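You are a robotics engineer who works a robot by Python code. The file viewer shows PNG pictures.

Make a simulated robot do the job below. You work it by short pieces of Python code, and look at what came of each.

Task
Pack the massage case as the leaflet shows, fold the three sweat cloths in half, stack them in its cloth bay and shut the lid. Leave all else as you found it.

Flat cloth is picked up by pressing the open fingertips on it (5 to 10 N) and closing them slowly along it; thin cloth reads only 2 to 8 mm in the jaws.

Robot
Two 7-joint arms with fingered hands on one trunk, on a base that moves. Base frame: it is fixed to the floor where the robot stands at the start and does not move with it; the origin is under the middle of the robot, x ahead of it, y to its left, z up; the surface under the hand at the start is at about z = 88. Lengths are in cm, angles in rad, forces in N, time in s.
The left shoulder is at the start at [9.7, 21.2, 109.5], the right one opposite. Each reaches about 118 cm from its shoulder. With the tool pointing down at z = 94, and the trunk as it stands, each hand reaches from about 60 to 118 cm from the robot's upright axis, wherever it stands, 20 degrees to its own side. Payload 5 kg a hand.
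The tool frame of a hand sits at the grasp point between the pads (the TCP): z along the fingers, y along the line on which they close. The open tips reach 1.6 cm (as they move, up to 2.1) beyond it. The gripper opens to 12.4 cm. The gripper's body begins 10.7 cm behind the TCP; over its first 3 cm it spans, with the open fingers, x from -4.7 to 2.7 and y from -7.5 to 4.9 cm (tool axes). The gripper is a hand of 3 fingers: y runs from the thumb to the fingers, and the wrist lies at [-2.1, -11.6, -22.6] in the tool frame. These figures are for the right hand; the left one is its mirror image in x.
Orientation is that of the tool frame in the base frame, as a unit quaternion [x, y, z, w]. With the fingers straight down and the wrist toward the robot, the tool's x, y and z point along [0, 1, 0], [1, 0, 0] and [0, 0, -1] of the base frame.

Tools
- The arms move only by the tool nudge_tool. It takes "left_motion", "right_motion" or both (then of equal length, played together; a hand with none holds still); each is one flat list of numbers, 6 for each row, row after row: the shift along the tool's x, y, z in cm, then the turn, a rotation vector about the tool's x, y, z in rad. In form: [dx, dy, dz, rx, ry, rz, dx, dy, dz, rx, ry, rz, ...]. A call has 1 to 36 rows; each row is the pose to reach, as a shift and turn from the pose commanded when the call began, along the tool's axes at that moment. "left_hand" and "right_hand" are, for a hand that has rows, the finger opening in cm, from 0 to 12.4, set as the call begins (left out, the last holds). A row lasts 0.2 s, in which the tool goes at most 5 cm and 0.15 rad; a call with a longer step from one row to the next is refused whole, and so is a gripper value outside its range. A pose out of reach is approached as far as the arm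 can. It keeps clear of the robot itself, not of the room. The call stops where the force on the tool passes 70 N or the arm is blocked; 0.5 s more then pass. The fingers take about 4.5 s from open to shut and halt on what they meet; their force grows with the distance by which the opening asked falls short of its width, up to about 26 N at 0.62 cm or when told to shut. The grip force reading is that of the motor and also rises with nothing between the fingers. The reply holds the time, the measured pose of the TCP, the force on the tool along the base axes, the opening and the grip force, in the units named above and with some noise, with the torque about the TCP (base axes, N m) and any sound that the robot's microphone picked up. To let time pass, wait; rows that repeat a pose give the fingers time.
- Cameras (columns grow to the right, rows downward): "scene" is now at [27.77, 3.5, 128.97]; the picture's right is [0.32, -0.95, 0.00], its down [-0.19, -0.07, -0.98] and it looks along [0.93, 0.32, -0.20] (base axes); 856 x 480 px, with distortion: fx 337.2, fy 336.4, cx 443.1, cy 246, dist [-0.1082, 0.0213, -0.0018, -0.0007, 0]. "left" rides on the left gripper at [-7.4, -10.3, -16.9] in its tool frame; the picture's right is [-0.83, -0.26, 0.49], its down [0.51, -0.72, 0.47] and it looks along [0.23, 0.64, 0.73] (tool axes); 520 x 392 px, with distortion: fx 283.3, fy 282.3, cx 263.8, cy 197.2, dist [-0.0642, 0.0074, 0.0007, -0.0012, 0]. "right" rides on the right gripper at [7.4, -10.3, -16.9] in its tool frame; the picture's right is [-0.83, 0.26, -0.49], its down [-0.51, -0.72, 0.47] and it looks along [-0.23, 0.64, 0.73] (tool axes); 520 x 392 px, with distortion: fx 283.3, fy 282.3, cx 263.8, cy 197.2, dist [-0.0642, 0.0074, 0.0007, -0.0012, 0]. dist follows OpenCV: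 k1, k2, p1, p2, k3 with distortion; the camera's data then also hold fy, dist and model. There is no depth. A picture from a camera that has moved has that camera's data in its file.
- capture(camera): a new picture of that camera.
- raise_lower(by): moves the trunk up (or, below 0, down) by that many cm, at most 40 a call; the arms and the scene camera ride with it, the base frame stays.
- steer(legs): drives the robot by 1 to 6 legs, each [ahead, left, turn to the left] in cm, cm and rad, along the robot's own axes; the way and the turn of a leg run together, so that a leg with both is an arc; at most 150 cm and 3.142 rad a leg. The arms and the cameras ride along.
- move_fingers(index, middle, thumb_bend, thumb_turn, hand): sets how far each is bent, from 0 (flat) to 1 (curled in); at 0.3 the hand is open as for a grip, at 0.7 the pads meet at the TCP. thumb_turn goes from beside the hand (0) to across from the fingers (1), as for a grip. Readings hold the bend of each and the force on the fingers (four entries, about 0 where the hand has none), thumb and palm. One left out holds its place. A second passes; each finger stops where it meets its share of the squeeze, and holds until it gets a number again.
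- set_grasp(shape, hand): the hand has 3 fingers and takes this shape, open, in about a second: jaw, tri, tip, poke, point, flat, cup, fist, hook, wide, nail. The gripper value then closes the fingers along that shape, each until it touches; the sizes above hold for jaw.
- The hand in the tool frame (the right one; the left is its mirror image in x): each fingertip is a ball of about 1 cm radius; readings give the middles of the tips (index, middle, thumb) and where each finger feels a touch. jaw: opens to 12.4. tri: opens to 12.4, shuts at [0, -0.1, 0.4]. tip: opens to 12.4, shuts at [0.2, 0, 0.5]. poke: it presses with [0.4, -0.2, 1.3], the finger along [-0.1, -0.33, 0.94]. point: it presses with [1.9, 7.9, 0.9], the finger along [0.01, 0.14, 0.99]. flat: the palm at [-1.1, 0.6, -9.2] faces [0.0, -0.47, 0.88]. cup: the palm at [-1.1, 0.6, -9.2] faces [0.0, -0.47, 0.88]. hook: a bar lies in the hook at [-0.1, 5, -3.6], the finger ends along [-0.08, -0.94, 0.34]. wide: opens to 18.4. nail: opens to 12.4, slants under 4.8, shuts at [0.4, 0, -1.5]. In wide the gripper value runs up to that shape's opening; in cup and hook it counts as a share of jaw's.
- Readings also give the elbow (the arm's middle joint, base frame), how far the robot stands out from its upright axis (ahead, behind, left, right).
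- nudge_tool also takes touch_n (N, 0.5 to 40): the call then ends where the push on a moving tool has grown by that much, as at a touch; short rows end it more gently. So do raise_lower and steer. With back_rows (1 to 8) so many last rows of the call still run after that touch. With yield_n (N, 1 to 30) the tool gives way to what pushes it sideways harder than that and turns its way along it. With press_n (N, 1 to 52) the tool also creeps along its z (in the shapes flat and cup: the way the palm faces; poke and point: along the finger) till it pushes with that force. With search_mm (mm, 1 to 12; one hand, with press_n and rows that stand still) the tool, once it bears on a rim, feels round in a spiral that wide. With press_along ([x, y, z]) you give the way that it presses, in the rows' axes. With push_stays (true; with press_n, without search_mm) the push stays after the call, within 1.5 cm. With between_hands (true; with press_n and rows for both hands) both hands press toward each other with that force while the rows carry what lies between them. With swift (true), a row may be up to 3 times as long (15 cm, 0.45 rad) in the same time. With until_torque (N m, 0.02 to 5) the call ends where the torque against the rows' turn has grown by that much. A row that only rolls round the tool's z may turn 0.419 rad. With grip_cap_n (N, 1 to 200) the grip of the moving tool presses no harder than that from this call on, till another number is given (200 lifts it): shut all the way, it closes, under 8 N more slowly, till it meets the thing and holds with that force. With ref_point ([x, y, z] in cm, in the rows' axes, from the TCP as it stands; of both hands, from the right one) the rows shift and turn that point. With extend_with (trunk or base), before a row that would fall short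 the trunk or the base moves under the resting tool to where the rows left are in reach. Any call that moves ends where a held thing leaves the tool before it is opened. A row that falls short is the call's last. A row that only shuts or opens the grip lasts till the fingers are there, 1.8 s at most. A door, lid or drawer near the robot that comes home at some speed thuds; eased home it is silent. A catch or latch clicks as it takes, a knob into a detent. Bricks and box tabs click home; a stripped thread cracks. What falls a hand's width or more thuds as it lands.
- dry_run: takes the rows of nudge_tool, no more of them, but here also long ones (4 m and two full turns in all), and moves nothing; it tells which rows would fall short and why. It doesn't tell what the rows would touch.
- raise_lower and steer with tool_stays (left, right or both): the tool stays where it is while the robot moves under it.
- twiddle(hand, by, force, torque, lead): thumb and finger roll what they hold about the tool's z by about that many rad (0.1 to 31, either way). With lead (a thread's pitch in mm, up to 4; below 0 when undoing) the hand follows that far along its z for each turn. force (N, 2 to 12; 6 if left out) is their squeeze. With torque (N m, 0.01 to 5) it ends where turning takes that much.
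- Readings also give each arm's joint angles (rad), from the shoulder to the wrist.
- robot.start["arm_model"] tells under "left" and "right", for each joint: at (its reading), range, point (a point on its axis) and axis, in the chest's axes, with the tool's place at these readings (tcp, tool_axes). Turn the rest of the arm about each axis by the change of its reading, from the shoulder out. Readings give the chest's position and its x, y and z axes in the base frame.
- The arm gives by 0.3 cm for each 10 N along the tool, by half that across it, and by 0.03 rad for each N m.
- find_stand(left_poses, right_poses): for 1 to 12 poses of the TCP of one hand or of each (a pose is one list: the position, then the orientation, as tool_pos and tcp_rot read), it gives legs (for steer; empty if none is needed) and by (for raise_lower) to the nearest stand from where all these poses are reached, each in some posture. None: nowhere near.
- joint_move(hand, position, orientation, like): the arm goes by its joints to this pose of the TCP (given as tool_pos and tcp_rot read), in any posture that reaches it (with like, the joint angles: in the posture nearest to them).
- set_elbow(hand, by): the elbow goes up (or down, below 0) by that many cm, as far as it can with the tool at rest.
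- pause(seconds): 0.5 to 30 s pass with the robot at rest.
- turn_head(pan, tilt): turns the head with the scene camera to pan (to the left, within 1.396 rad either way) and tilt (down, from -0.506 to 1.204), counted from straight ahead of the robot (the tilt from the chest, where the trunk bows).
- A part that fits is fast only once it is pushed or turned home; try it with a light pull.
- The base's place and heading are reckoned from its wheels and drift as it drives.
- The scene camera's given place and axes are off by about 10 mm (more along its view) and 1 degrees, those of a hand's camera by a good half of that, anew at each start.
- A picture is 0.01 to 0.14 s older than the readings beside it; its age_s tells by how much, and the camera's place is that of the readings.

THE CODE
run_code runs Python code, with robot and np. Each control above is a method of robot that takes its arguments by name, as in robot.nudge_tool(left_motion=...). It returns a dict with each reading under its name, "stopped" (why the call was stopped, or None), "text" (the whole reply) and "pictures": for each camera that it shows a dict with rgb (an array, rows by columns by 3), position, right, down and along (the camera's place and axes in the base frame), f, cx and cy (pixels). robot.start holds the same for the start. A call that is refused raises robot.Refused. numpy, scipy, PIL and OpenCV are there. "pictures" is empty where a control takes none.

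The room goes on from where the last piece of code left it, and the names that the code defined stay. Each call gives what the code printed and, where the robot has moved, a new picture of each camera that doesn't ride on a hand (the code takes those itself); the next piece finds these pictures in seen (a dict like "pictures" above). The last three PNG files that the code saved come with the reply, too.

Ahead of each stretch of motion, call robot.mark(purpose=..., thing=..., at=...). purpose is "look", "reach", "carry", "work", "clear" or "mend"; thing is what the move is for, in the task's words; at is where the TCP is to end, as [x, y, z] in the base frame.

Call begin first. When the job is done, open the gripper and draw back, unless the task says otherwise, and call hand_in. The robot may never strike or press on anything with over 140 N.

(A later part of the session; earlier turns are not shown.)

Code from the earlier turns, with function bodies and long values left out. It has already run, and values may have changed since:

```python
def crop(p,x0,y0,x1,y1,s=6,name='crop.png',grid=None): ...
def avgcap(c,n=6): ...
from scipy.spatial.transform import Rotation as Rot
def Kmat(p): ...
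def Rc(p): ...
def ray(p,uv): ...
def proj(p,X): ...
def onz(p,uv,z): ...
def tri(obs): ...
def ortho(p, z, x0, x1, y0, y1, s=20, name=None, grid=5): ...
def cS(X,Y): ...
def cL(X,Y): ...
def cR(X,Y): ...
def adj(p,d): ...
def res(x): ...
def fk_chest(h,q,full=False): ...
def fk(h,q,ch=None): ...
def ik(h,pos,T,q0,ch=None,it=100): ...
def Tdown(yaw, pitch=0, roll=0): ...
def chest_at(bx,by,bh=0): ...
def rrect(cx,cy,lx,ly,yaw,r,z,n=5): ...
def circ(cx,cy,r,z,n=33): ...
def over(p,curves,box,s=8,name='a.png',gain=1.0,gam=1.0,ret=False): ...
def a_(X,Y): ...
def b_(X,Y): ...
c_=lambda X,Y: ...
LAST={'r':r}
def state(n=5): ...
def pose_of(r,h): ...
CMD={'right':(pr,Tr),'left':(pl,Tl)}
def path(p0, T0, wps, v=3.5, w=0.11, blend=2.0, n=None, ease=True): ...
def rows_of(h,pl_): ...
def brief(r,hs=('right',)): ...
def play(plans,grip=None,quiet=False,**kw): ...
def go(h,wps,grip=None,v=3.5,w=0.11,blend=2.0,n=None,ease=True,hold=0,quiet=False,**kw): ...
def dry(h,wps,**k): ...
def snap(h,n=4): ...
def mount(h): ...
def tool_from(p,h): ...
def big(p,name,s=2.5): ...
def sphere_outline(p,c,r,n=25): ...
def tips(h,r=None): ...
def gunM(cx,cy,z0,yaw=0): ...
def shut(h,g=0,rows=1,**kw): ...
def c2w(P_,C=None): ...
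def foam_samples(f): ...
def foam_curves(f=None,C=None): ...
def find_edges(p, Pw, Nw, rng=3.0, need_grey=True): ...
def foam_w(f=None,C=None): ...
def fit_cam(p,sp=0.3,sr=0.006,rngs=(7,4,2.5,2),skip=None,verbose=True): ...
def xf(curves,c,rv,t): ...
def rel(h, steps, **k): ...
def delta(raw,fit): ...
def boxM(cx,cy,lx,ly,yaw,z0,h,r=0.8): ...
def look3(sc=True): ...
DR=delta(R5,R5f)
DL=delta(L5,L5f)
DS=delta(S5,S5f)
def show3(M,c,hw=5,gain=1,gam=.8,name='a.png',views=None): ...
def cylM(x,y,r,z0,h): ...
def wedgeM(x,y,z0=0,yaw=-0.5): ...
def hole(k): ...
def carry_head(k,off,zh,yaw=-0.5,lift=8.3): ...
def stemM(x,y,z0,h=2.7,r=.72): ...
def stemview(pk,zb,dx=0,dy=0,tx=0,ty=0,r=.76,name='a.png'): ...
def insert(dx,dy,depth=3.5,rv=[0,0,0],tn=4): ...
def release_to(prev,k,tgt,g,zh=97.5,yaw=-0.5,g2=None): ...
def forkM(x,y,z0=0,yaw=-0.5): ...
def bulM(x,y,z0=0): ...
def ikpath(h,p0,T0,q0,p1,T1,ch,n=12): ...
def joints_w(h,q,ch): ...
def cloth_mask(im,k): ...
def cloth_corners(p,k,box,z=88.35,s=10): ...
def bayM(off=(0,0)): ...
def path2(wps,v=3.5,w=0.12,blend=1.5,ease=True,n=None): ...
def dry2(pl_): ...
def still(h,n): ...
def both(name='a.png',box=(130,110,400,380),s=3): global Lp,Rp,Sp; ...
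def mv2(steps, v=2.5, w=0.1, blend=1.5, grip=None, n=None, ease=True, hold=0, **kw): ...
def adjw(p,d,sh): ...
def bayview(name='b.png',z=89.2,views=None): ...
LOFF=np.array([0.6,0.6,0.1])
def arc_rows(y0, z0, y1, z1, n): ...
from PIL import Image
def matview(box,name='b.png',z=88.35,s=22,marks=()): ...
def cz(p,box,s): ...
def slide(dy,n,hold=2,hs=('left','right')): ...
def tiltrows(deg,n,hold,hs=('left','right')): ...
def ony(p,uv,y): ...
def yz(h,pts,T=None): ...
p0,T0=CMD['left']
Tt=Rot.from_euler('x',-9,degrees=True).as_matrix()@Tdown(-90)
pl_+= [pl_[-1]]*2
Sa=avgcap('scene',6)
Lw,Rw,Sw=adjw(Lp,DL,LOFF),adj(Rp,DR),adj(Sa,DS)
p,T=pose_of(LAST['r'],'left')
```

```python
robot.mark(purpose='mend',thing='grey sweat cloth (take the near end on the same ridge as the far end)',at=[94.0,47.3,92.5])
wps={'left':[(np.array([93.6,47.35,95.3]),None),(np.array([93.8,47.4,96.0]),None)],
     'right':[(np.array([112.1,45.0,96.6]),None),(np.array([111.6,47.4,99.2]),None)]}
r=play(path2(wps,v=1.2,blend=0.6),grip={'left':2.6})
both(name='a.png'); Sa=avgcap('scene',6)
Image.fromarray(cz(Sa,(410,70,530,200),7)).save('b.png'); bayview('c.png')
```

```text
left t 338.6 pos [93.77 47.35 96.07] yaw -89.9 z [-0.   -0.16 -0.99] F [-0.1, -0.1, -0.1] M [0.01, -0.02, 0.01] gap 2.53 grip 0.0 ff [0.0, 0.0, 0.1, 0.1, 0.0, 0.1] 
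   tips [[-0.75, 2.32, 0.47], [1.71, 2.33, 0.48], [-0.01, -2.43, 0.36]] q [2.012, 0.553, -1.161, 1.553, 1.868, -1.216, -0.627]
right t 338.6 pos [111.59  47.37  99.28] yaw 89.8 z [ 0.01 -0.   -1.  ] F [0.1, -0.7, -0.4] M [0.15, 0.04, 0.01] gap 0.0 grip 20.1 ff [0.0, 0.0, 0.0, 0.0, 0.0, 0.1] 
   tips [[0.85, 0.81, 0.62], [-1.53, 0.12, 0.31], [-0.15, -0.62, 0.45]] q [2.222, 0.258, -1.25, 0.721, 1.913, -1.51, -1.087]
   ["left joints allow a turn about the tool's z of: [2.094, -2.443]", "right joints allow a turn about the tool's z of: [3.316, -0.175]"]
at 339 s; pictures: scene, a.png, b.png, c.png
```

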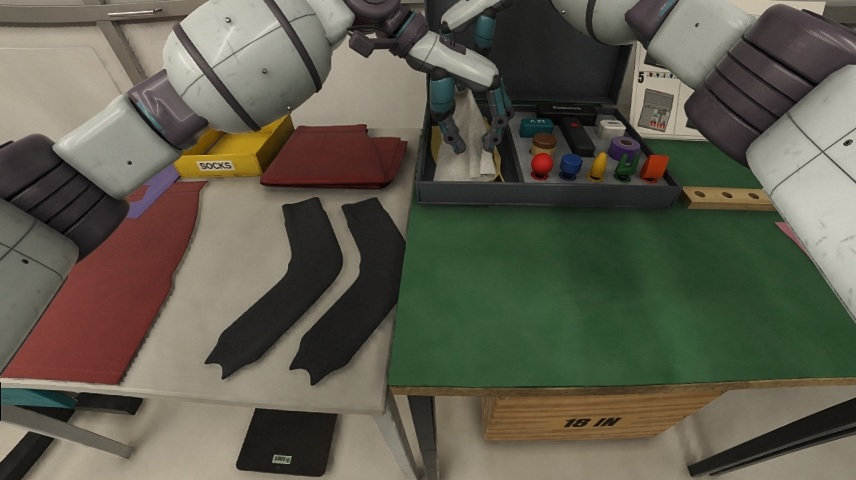

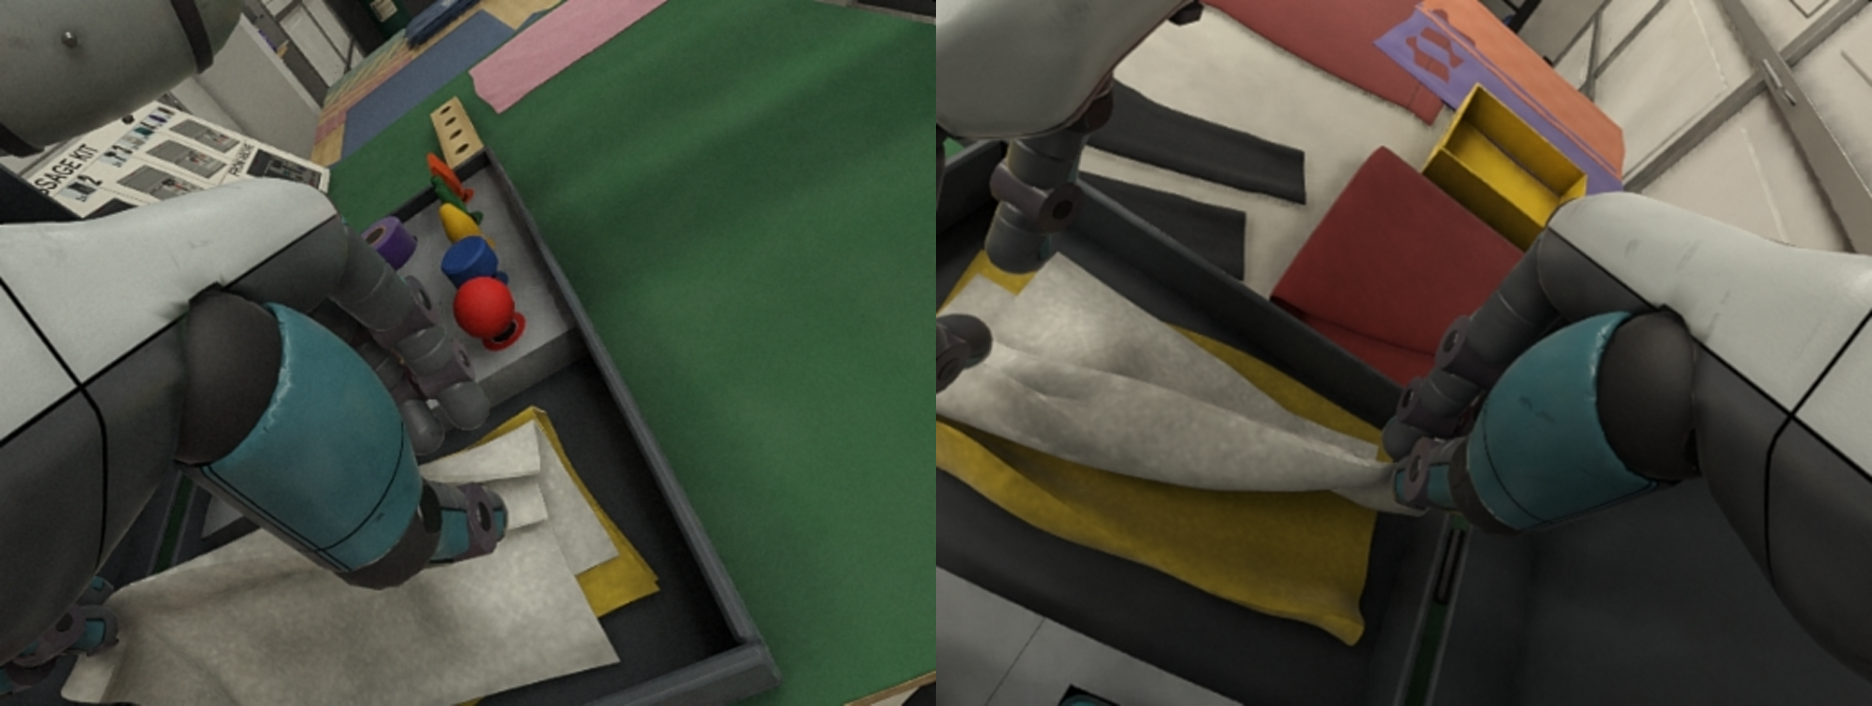

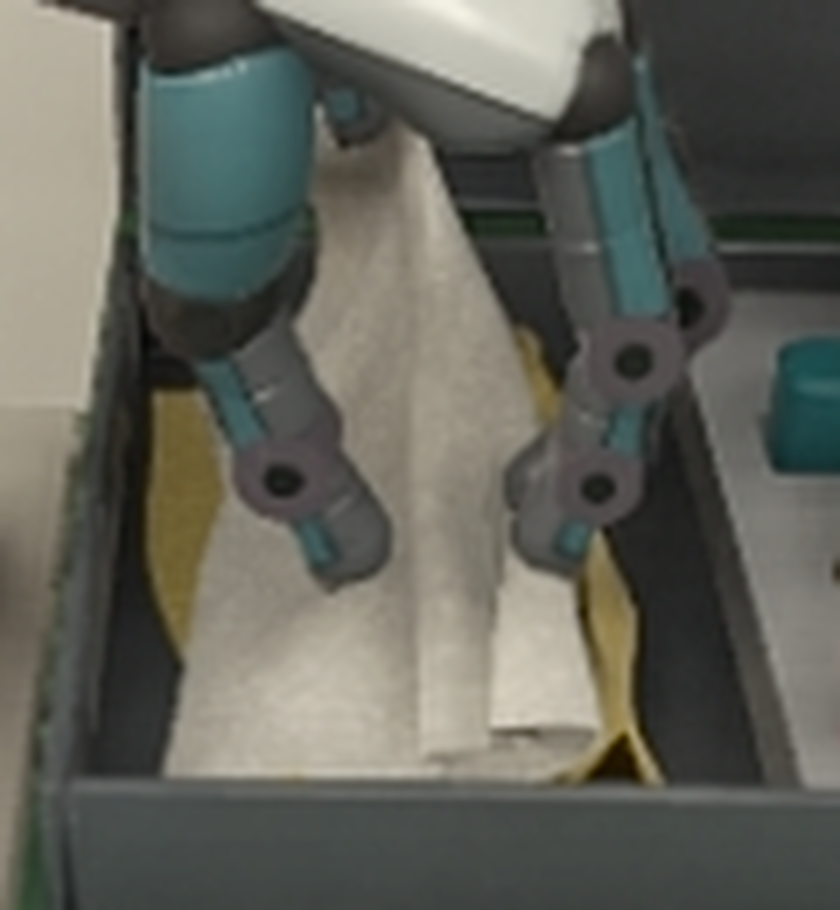

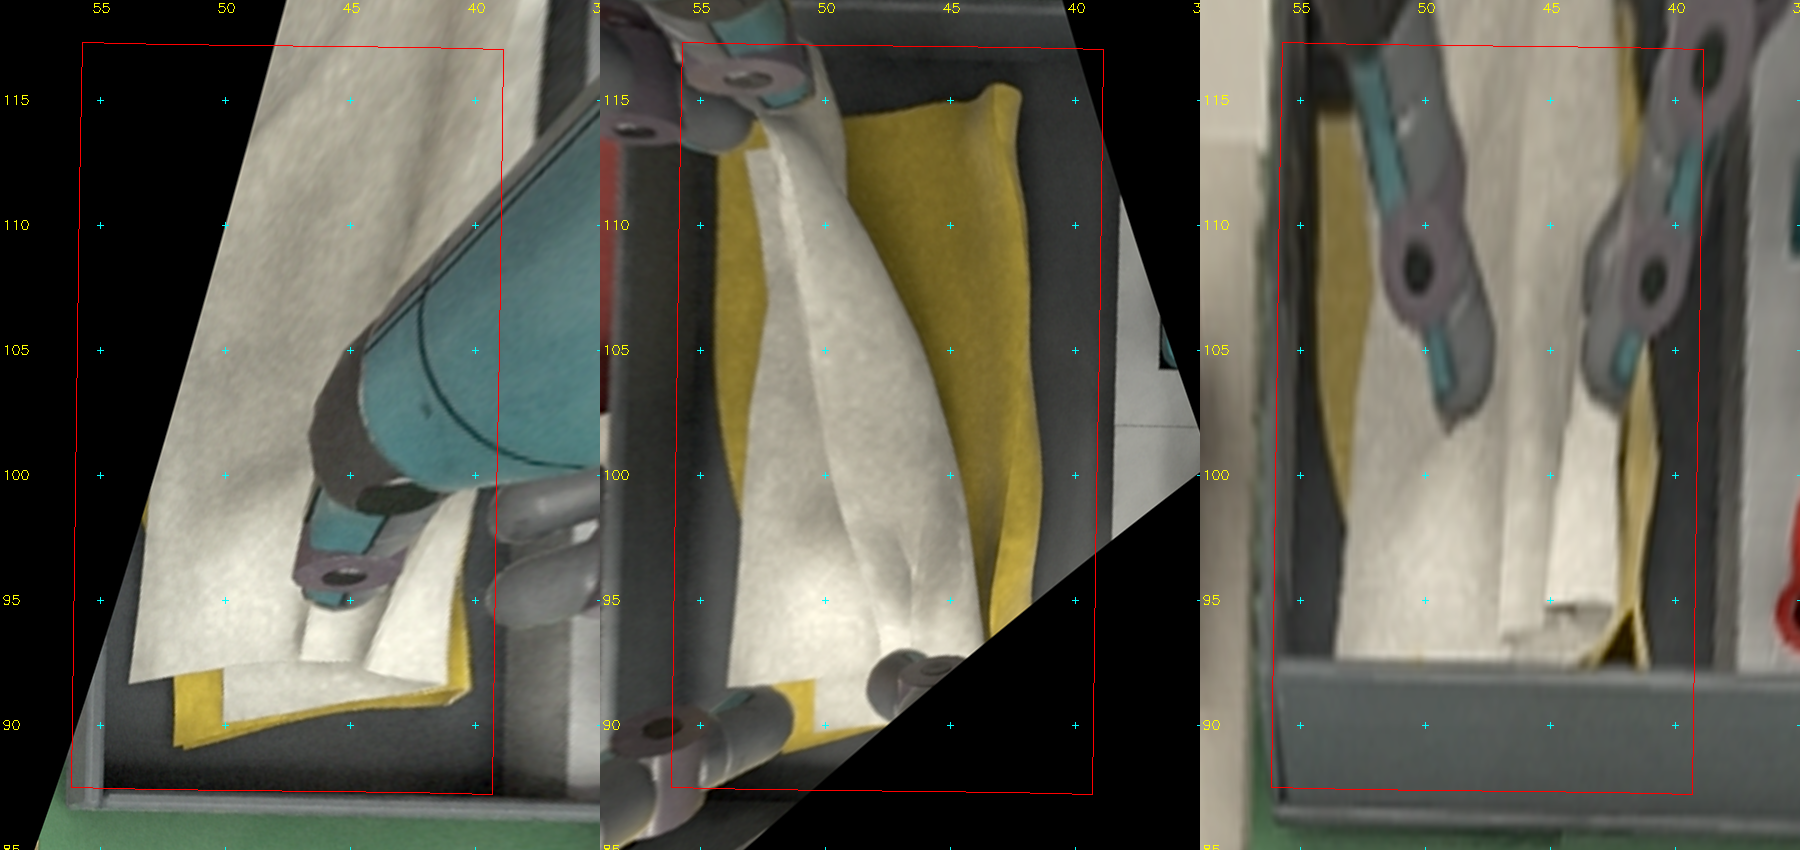

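```python
Tt=Rot.from_euler('x',-12,degrees=True).as_matrix()@Tdown(-90)
wps={'left':[(np.array([96.3,48.1,96.3]),Tt)],
     'right':[(np.array([110.4,48.3,102.6]),None)]}
r=play(path2(wps,v=1.2,blend=0.6),grip={'left':2.0})
both(name='a.png'); Sa=avgcap('scene',6)
Image.fromarray(cz(Sa,(410,70,530,200),7)).save('b.png'); bayview('c.png')
```

```text
left t 340.5 pos [96.34 48.17 96.26] yaw -90.0 z [-0.01 -0.21 -0.98] F [-0.4, -0.3, 0.0] M [0.03, -0.05, 0.04] gap 1.84 grip 0.0 ff [0.1, 0.1, 0.0, 0.1, 0.1, 0.0] 
   tips [[-0.74, 2.0, 0.54], [1.53, 1.98, 0.52], [0.04, -2.11, 0.47]] q [1.991, 0.539, -1.124, 1.475, 1.901, -1.223, -0.705]
right t 340.5 pos [110.43  48.3  102.54] yaw 89.8 z [ 0.01 -0.   -1.  ] F [0.1, -0.2, -0.2] M [0.04, 0.02, 0.01] gap 0.0 grip 19.9 ff [0.0, 0.0, 0.1, 0.0, 0.0, 0.0] 
   tips [[0.85, 0.81, 0.62], [-1.53, 0.12, 0.31], [-0.15, -0.62, 0.45]] q [2.246, 0.265, -1.23, 0.766, 1.909, -1.529, -1.031]
   ["left joints allow a turn about the tool's z of: [0.873, -2.618]", "right joints allow a turn about the tool's z of: [3.316, -0.349]"]
at 342 s; pictures: scene, a.png, b.png, c.png
```

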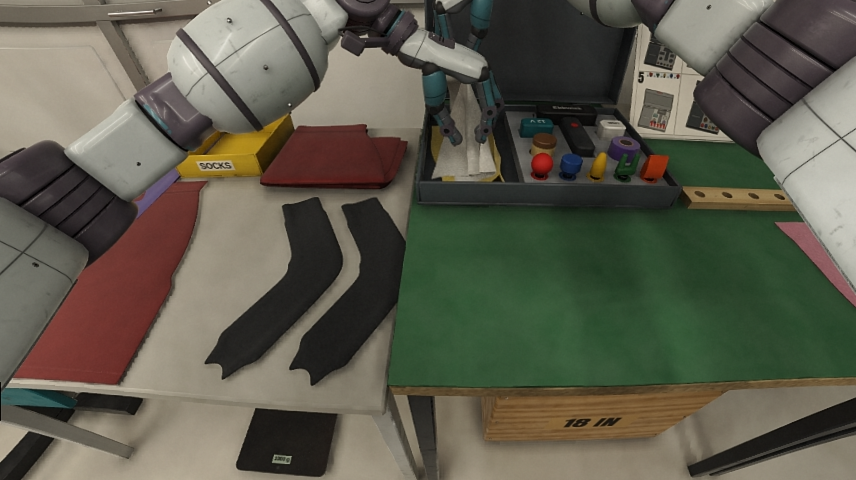

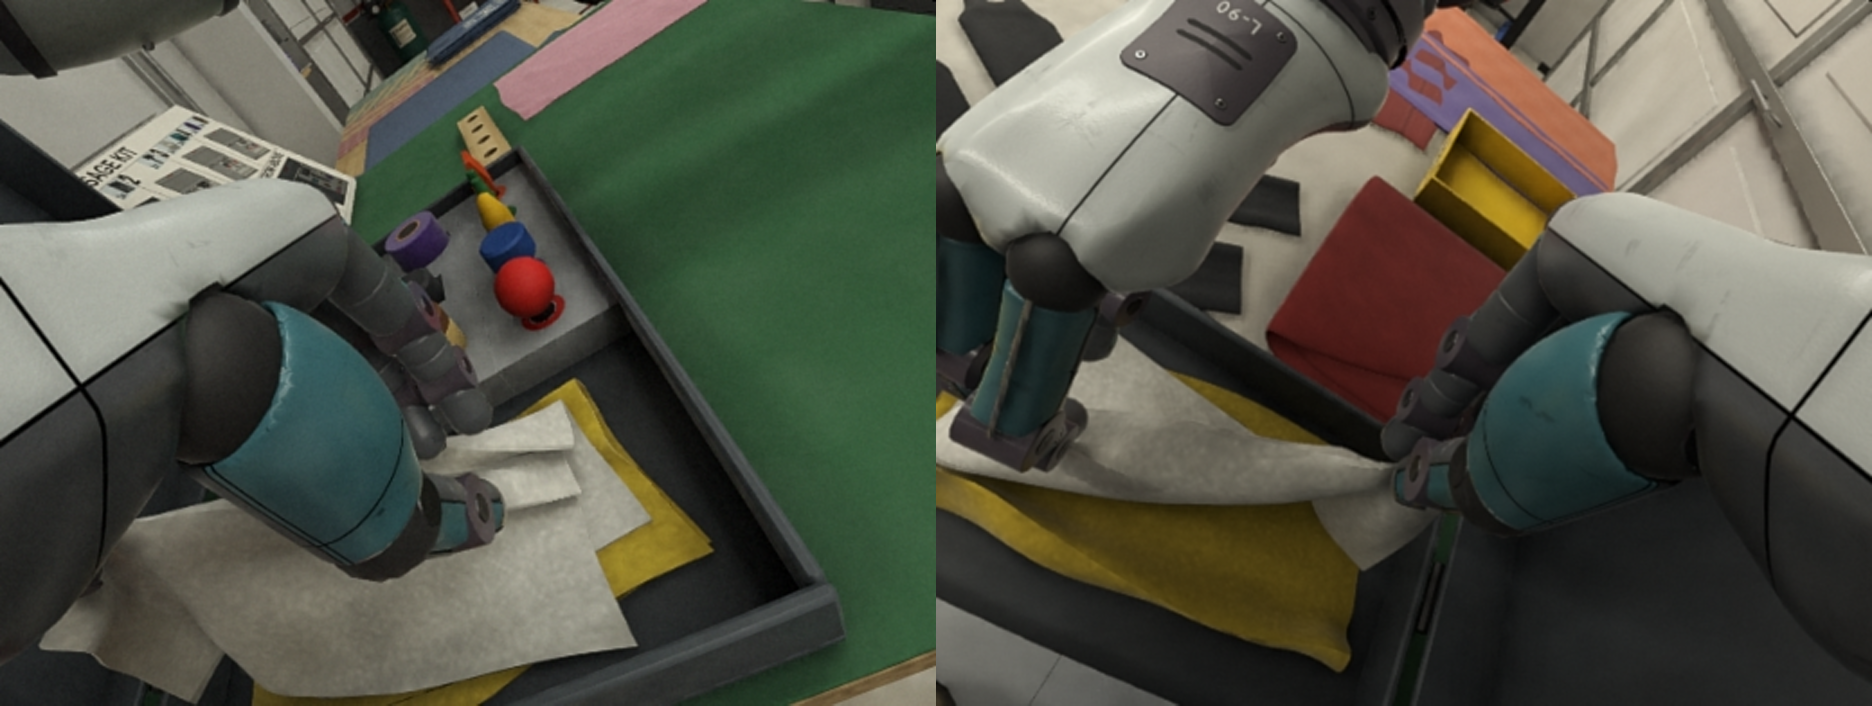

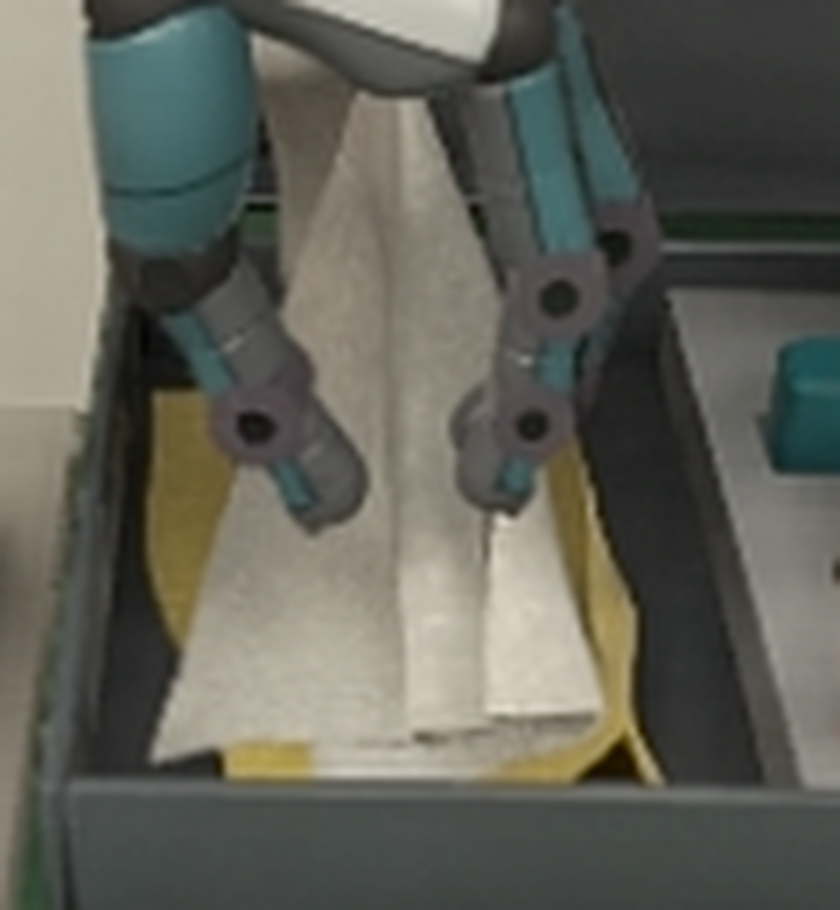

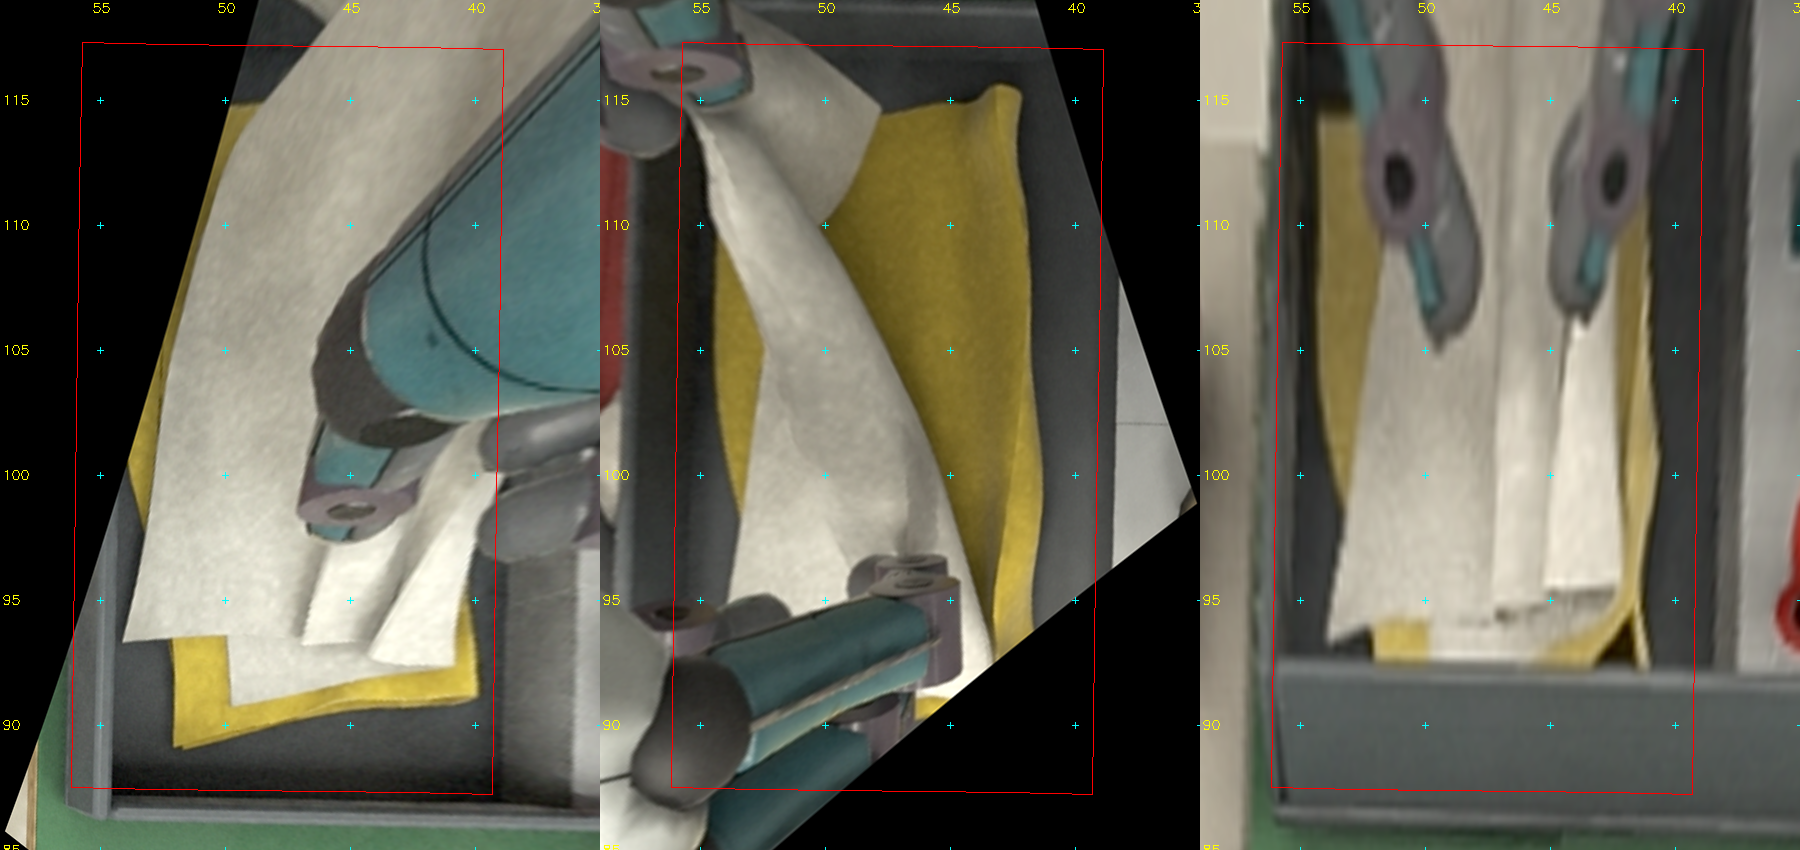

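```python
r=go('left',[(np.array([97.9,48.25,95.0]),None),(np.array([98.0,48.25,91.85]),None)],v=1.2,blend=0.5)
both(name='a.png'); Sa=avgcap('scene',6)
Image.fromarray(np.hstack([cz(Sa,(425,100,515,190),9),cz(Lp,(220,190,370,340),5.4)])).save('b.png')
```

```text
left t 343.6 pos [97.96 48.19 91.83] yaw -90.0 z [-0.   -0.2  -0.98] F [-0.3, 0.0, 0.1] M [0.0, -0.06, 0.05] gap 1.84 grip 0.0 ff [0.0, 0.0, 0.0, 0.0, 0.1, 0.1] 
   tips [[-0.74, 2.0, 0.54], [1.53, 1.98, 0.52], [0.04, -2.11, 0.47]] q [1.951, 0.525, -1.145, 1.428, 1.89, -1.197, -0.771]
   ["left joints allow a turn about the tool's z of: [0.698, -3.665]"]
at 344 s; pictures: scene, a.png, b.png
```

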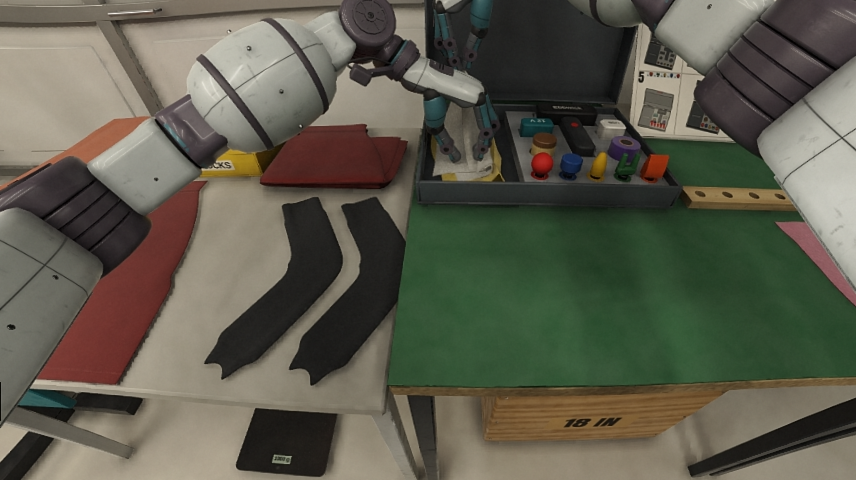

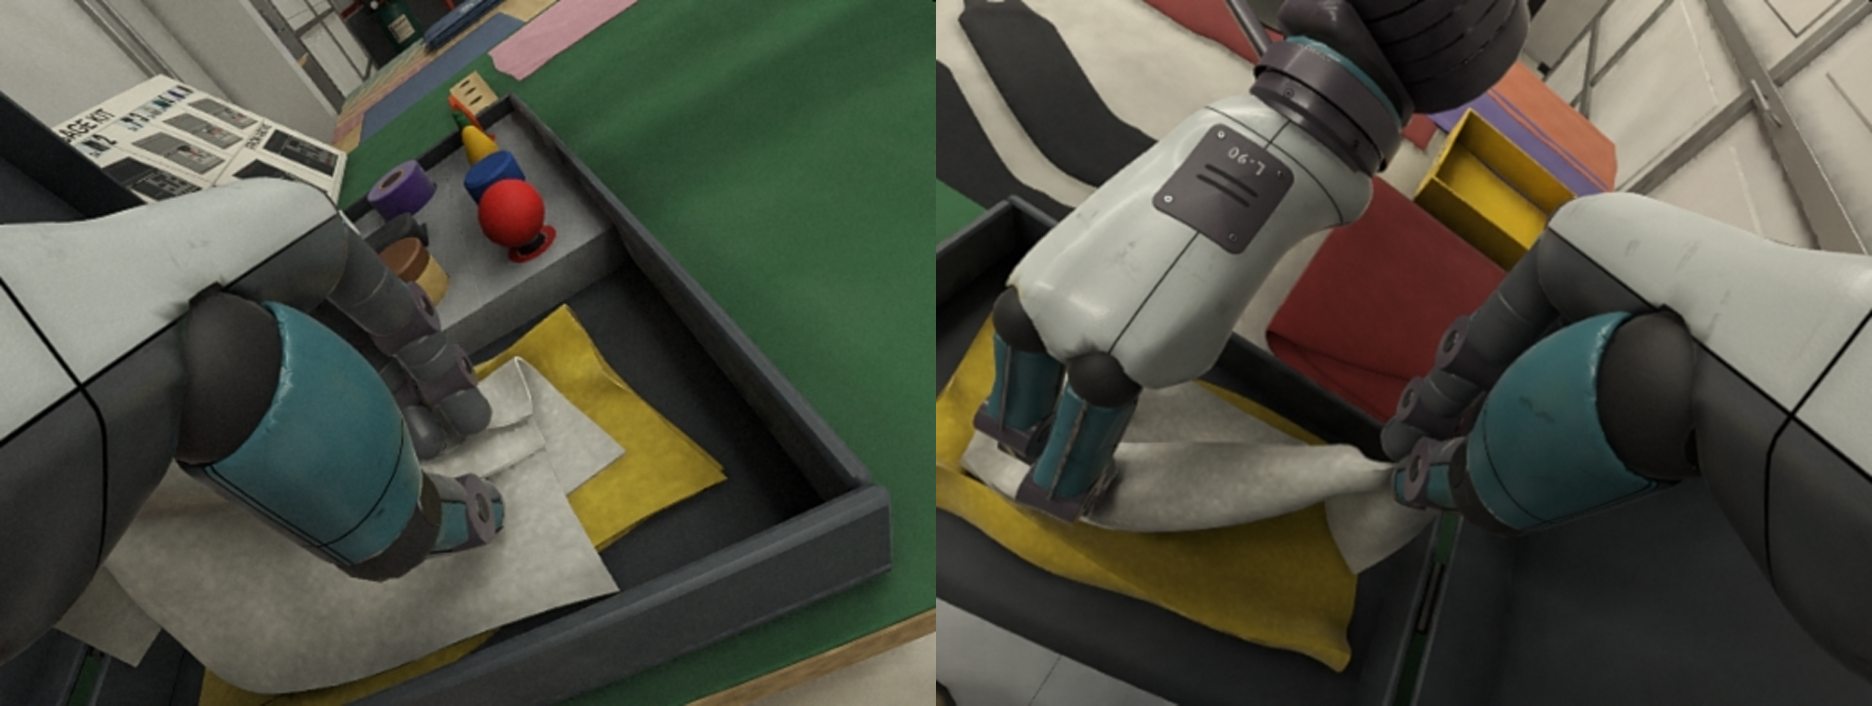

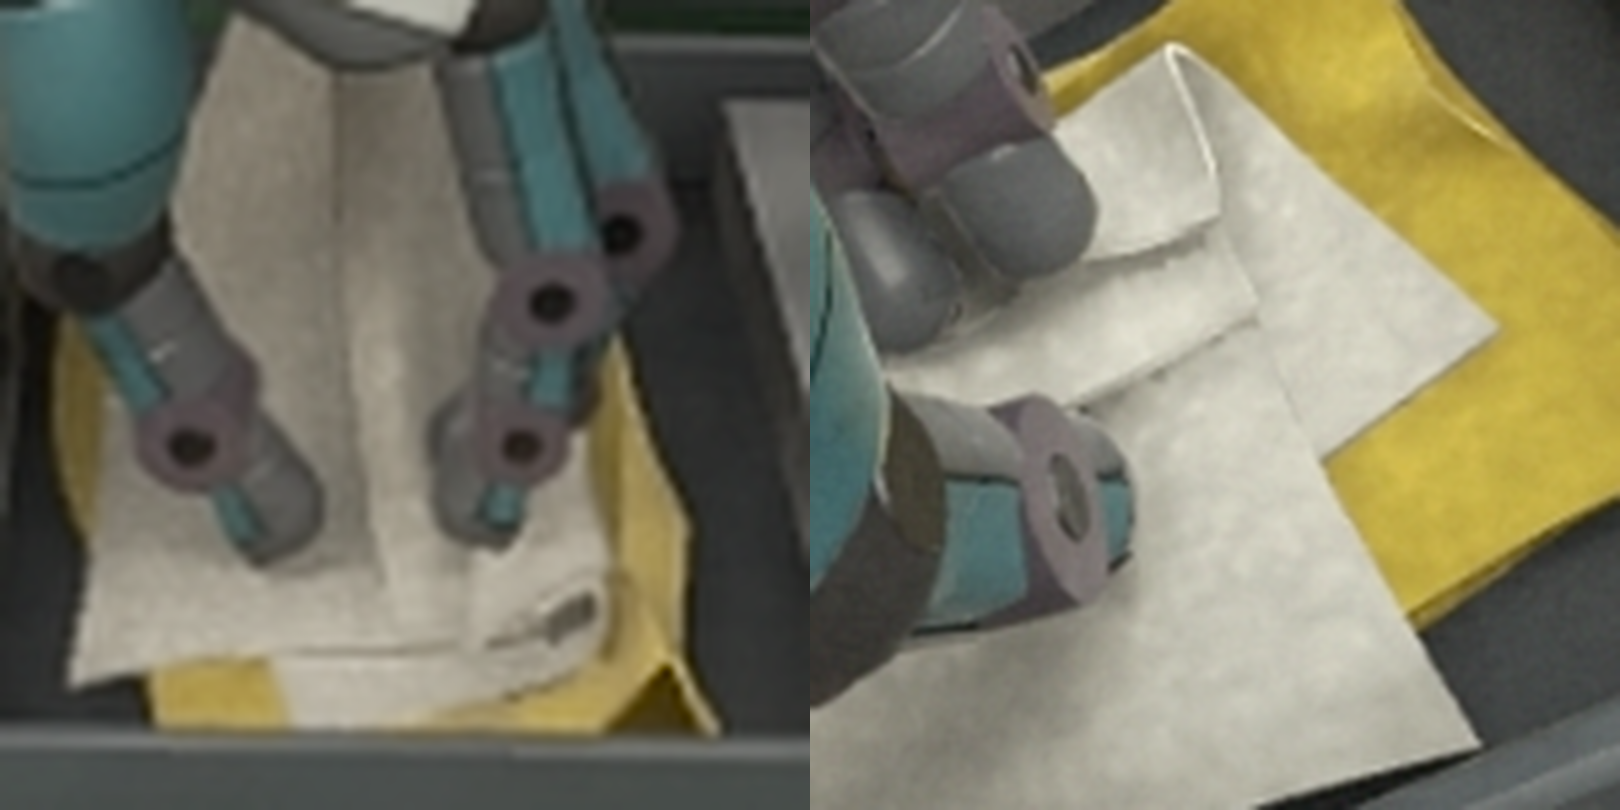

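```python
p0,T0=CMD['left']
r=play({'left':[(p0+np.array([0,0,-0.15]),T0)]*6},grip=0)
r=go('left',[(CMD['left'][0]+np.array([-0.3,0.2,3.0]),None)],v=1.0)
both(name='a.png'); Sa=avgcap('scene',6)
Image.fromarray(np.hstack([cz(Sa,(425,100,515,190),9),cz(Lp,(220,190,370,340),5.4)])).save('b.png')
```

```text
left t 345.2 pos [97.98 48.24 91.78] yaw -90.0 z [-0.   -0.2  -0.98] F [0.0, -0.3, 0.1] M [0.03, -0.04, 0.02] gap 0.0 grip 19.9 ff [0.0, 0.0, 0.0, 0.1, 0.0, 0.0] 
   tips [[-0.88, 0.44, 0.5], [1.49, -0.07, 0.38], [0.11, -0.68, 0.42]] q [1.951, 0.525, -1.145, 1.428, 1.89, -1.197, -0.771]
   ["left joints allow a turn about the tool's z of: [0.698, -3.665]"]
left t 347.3 pos [97.67 48.44 94.75] yaw -90.0 z [-0.   -0.2  -0.98] F [-0.2, 0.0, -0.1] M [0.0, -0.02, 0.04] gap 0.0 grip 3.3 ff [0.0, 0.0, 0.0, 0.1, 0.1, 0.0] 
   tips [[-0.79, 0.69, 0.66], [1.51, 0.54, 0.52], [0.12, -0.71, 0.3]] q [1.99, 0.532, -1.143, 1.435, 1.911, -1.216, -0.747]
   ["left joints allow a turn about the tool's z of: [0.698, -3.142]"]
at 348 s; pictures: scene, a.png, b.png
```

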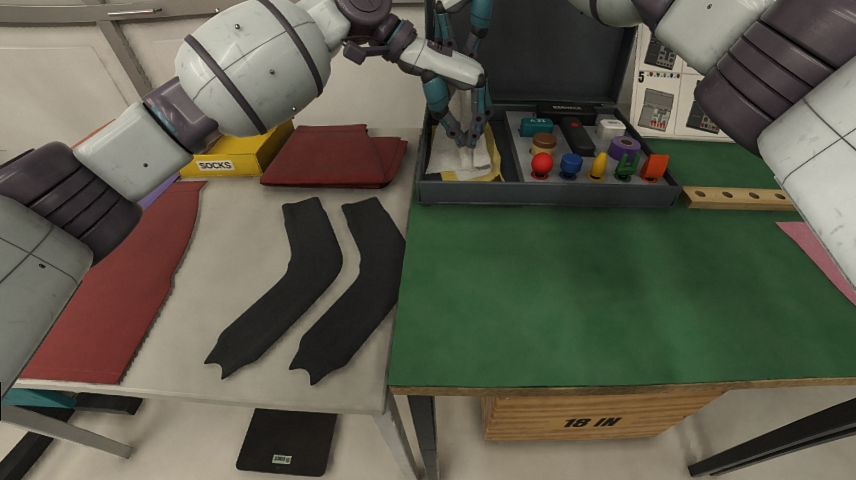

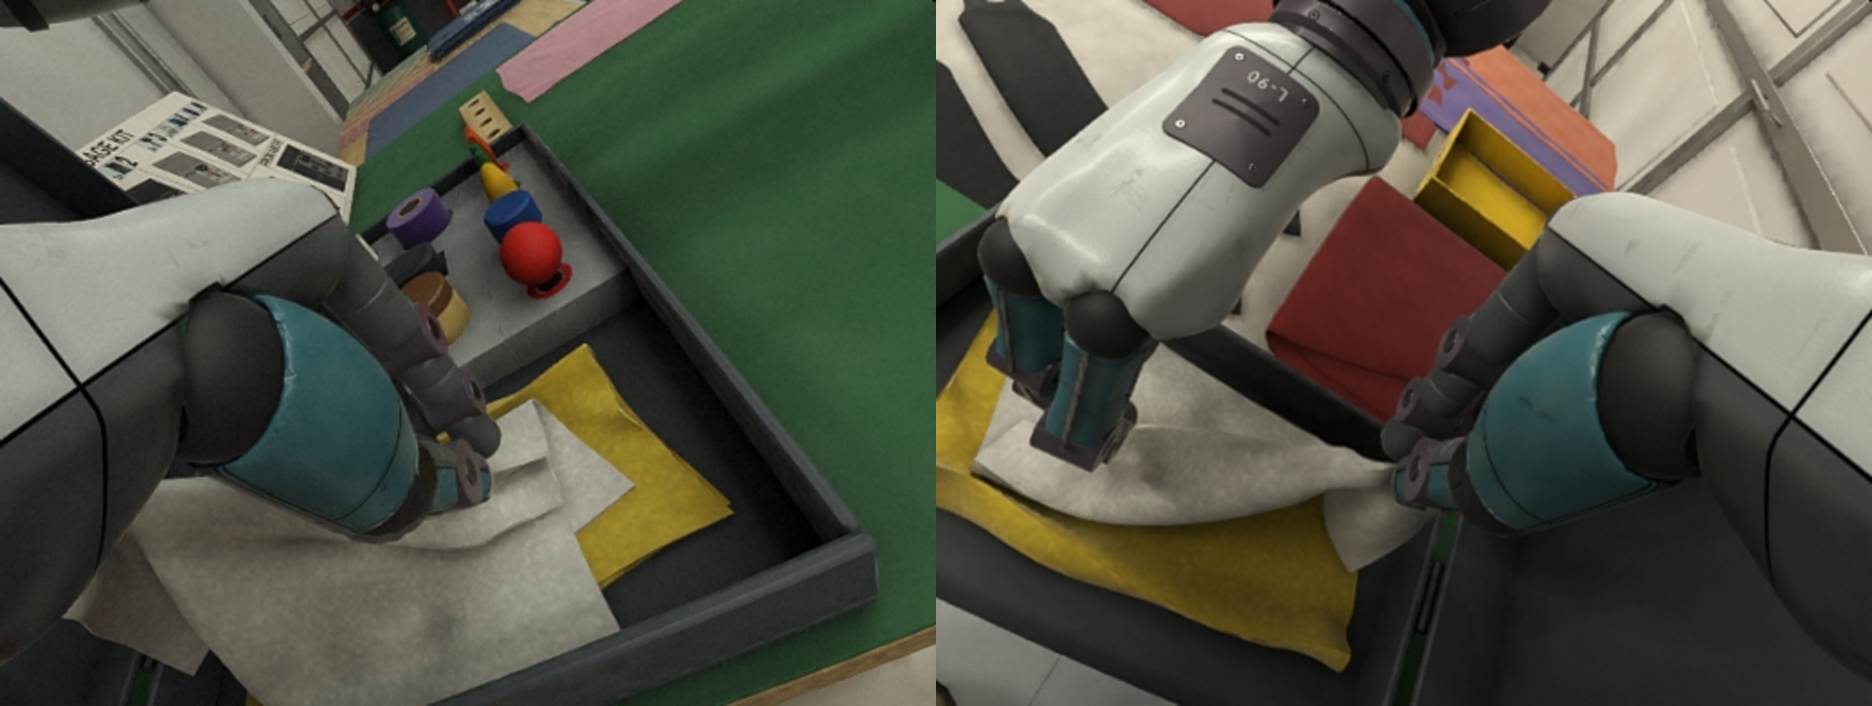

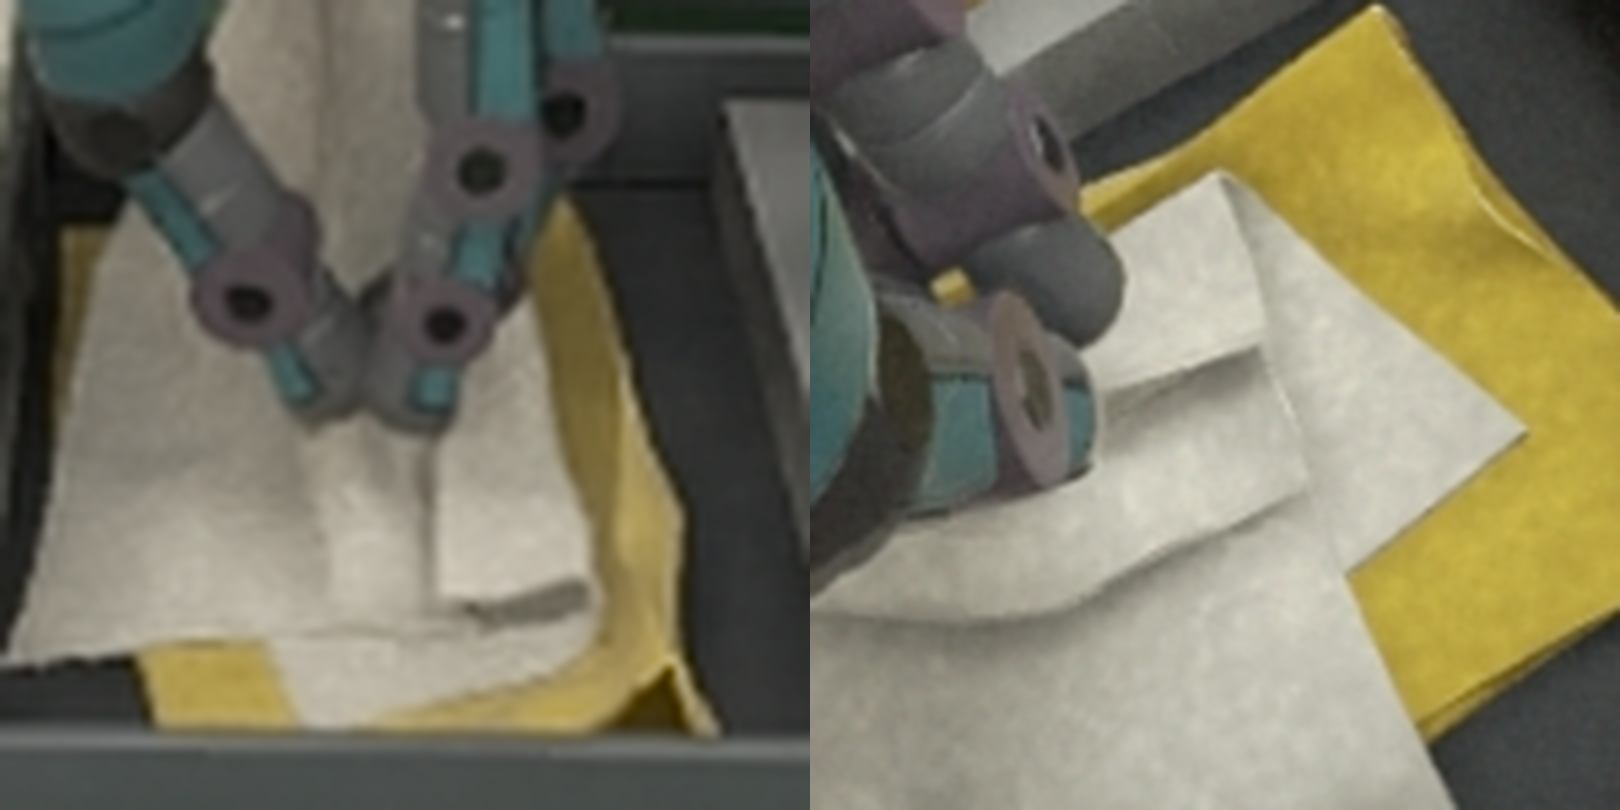

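```python
def Tp(h,p,roll=0): return Rot.from_euler('y',-p,degrees=True).as_matrix()@Rot.from_euler('x',roll,degrees=True).as_matrix()@Tdown(-90 if h=='left' else 90)
wps={'right':[(np.array([109.5,48,104.0]),None),(np.array([105,47.5,109.0]),Tp('right',10)),(np.array([99,47,115.0]),Tp('right',25)),(np.array([95,46.5,121.5]),Tp('right',40)),(np.array([80,45,121.5]),Tp('right',50)),(np.array([78,45,118.0]),Tp('right',50))],
     'left':[(np.array([95.5,49.5,99.0]),Tp('left',8,-8)),(np.array([80,53,100.5]),Tp('left',35)),(np.array([66,50,100.0]),Tp('left',55))]}
pl_=path2(wps,v=3.0,w=0.11,blend=2.0)
n=len(pl_['right']); pl_['left']=path(*CMD['left'],wps['left'],3.5,0.12,2.0,None); pl_['left']+=[pl_['left'][-1]]*(n-len(pl_['left']))
dry2(pl_)
for a,b in zip(pl_['left'],pl_['right']): print(a[0].round(1),b[0].round(1))
print([ (j['range']) for j in robot.start['arm_model']['right']['joints']] if 'joints' in robot.start['arm_model']['right'] else robot.start['arm_model']['right'])
```

```text
17 left hand would fall short: row 10, 11, 12, 13, 14, 15, 16, 17 (row 10: joint 4 at its end (1 is at the shoulder); short by 2.1 cm and 0.052 rad; the last pose is in reach with the trunk moved by 25.0 cm; with extend_with the robot looks for a place from which the rows are in reach)
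left fingertips at the last pose, as now bent (base frame): [[65.9, 49.4, 98.8], [67.2, 49.6, 100.8], [66.3, 50.9, 99.7]]
right fingertips at the last pose, as now bent (base frame): [[78.0, 45.5, 117.1], [79.3, 44.8, 119.1], [78.5, 44.1, 118.0]]
[97.2 48.7 95.7] [109.9  48.2 103.3]
[96.1 49.1 97.4] [108.7  47.9 104.9]
[93.8 49.9 99. ] [106.7  47.7 107.1]
[90.8 50.6 99.5] [104.7  47.5 109.2]
[87.6 51.3 99.8] [102.7  47.3 111.3]
[ 84.5  52.  100.1] [100.6  47.1 113.4]
[ 81.3  52.6 100.3] [ 98.7  47.  115.7]
[ 78.1  52.5 100.4] [ 97.1  46.8 118.1]
[ 75.   51.9 100.3] [ 95.4  46.6 120.3]
[ 71.8  51.2 100.2] [ 93.   46.3 121.3]
[ 68.9  50.6 100.1] [ 90.1  46.  121.5]
[ 67.   50.2 100. ] [ 87.2  45.7 121.5]
[ 66.  50. 100.] [ 84.3  45.4 121.5]
[ 66.  50. 100.] [ 81.5  45.2 121.2]
[ 66.  50. 100.] [ 79.5  45.  120.1]
[ 66.  50. 100.] [ 78.5  45.  118.7]
[ 66.  50. 100.] [ 78.  45. 118.]
{'at': [2.51991, 0.74351, -1.24686, 1.75249, 1.36328, -1.71548, 0.96255], 'range': [[-1.15192, 2.96706], [-0.40143, 2.56563], [-2.56563, 2.56563], [0.03491, 2.51327], [-2.86234, 2.86234], [-2.00713, 2.00713], [-3.00197, 3.00197]], 'point': [[2.0, -12.8, 0.0], [2.0, -21.17, 0.0], [8.15, -30.89, 8.59], [22.92, -51.05, 31.17], [25.01, -41.56, 42.04], [26.08, -17.27, 59.67], [31.32, -17.27, 58.0]], 'axis': [[0.0, -1.0, 0.0], [0.813, 0.0, -0.5823], [0.4287, -0.6768, 0.5984], [-0.8961, -0.2343, 0.3769], [0.0355, 0.8087, 0.5871], [0.2482, -0.5762, 0.7787], [0.9528, 0.0003, -0.3035]], 'slides': [False, False, False, False, False, False, False], 'tcp': [48.57, -15.1, 47.98], 'tool_axes': [[0.0015, 1.0, 0.0057], [0.8158, -0.0045, 0.5783], [0.5783, 0.0038, -0.8158]]}
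at 348 s; pictures: scene
```

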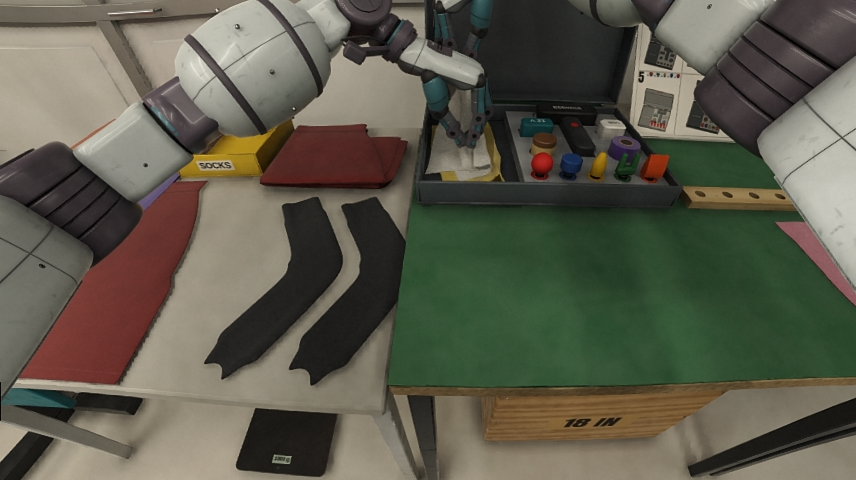

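```python
robot.mark(purpose='mend',thing='grey sweat cloth (hang the pleats out)',at=[97.5,47.0,119.5])
wps={'right':[(np.array([109.5,48,104.0]),None),(np.array([105,47.5,109.0]),Tp('right',12)),(np.array([99.5,47,114.5]),Tp('right',32)),(np.array([97.5,47,119.5]),Tp('right',48))],
     'left':[(np.array([95.5,49.5,99.0]),Tp('left',10,-8)),(np.array([84,49,99.5]),Tp('left',50))]}
pl_={'right':path(*CMD['right'],wps['right'],1.9,0.08,2.0)}
n=len(pl_['right']); pl_['left']=path(*CMD['left'],wps['left'],3.0,0.12,2.0,None); pl_['left']+=[pl_['left'][-1]]*(n-len(pl_['left']))
dry2(pl_)
r=play(pl_,grip={'left':4.0})
both(name='a.png'); Sa=avgcap('scene',6)
Image.fromarray(cz(Sa,(390,0,570,200),5)).save('b.png')
```

```text
15 every row is in reach
left fingertips at the last pose, as now bent (base frame): [[83.8, 48.3, 98.4], [85.3, 48.5, 100.3], [84.3, 49.8, 99.3]]
right fingertips at the last pose, as now bent (base frame): [[97.5, 47.6, 118.5], [98.9, 46.9, 120.5], [98.0, 46.2, 119.4]]
right t 351.4 pos [ 97.61  46.84 119.57] yaw 90.2 z [ 0.74  0.01 -0.67] F [0.7, -0.9, -0.5] M [0.16, 0.03, 0.13] gap 0.0 grip 20.3 ff [0.0, 0.0, 0.0, 0.0, 0.1, 0.0] 
   tips [[0.85, 0.81, 0.62], [-1.53, 0.12, 0.31], [-0.15, -0.62, 0.45]] q [2.339, 0.733, -1.18, 1.812, 1.478, -1.056, -0.707]
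left t 351.4 pos [84.01 48.96 99.45] yaw -90.3 z [ 0.77 -0.01 -0.64] F [-0.1, -0.3, -0.1] M [0.03, -0.03, 0.04] gap 3.75 grip 0.1 ff [0.0, 0.1, 0.1, 0.1, 0.1, 0.0] 
   tips [[-0.87, 2.95, 0.54], [1.46, 2.95, 0.46], [-0.01, -3.14, 0.4]] q [2.039, 0.775, -1.251, 2.311, 0.89, -1.056, -0.229]
   ["left joints allow a turn about the tool's z of: [3.84, -2.967]", "right joints allow a turn about the tool's z of: [2.269, -2.793]"]
at 357 s; pictures: scene, a.png, b.png
```

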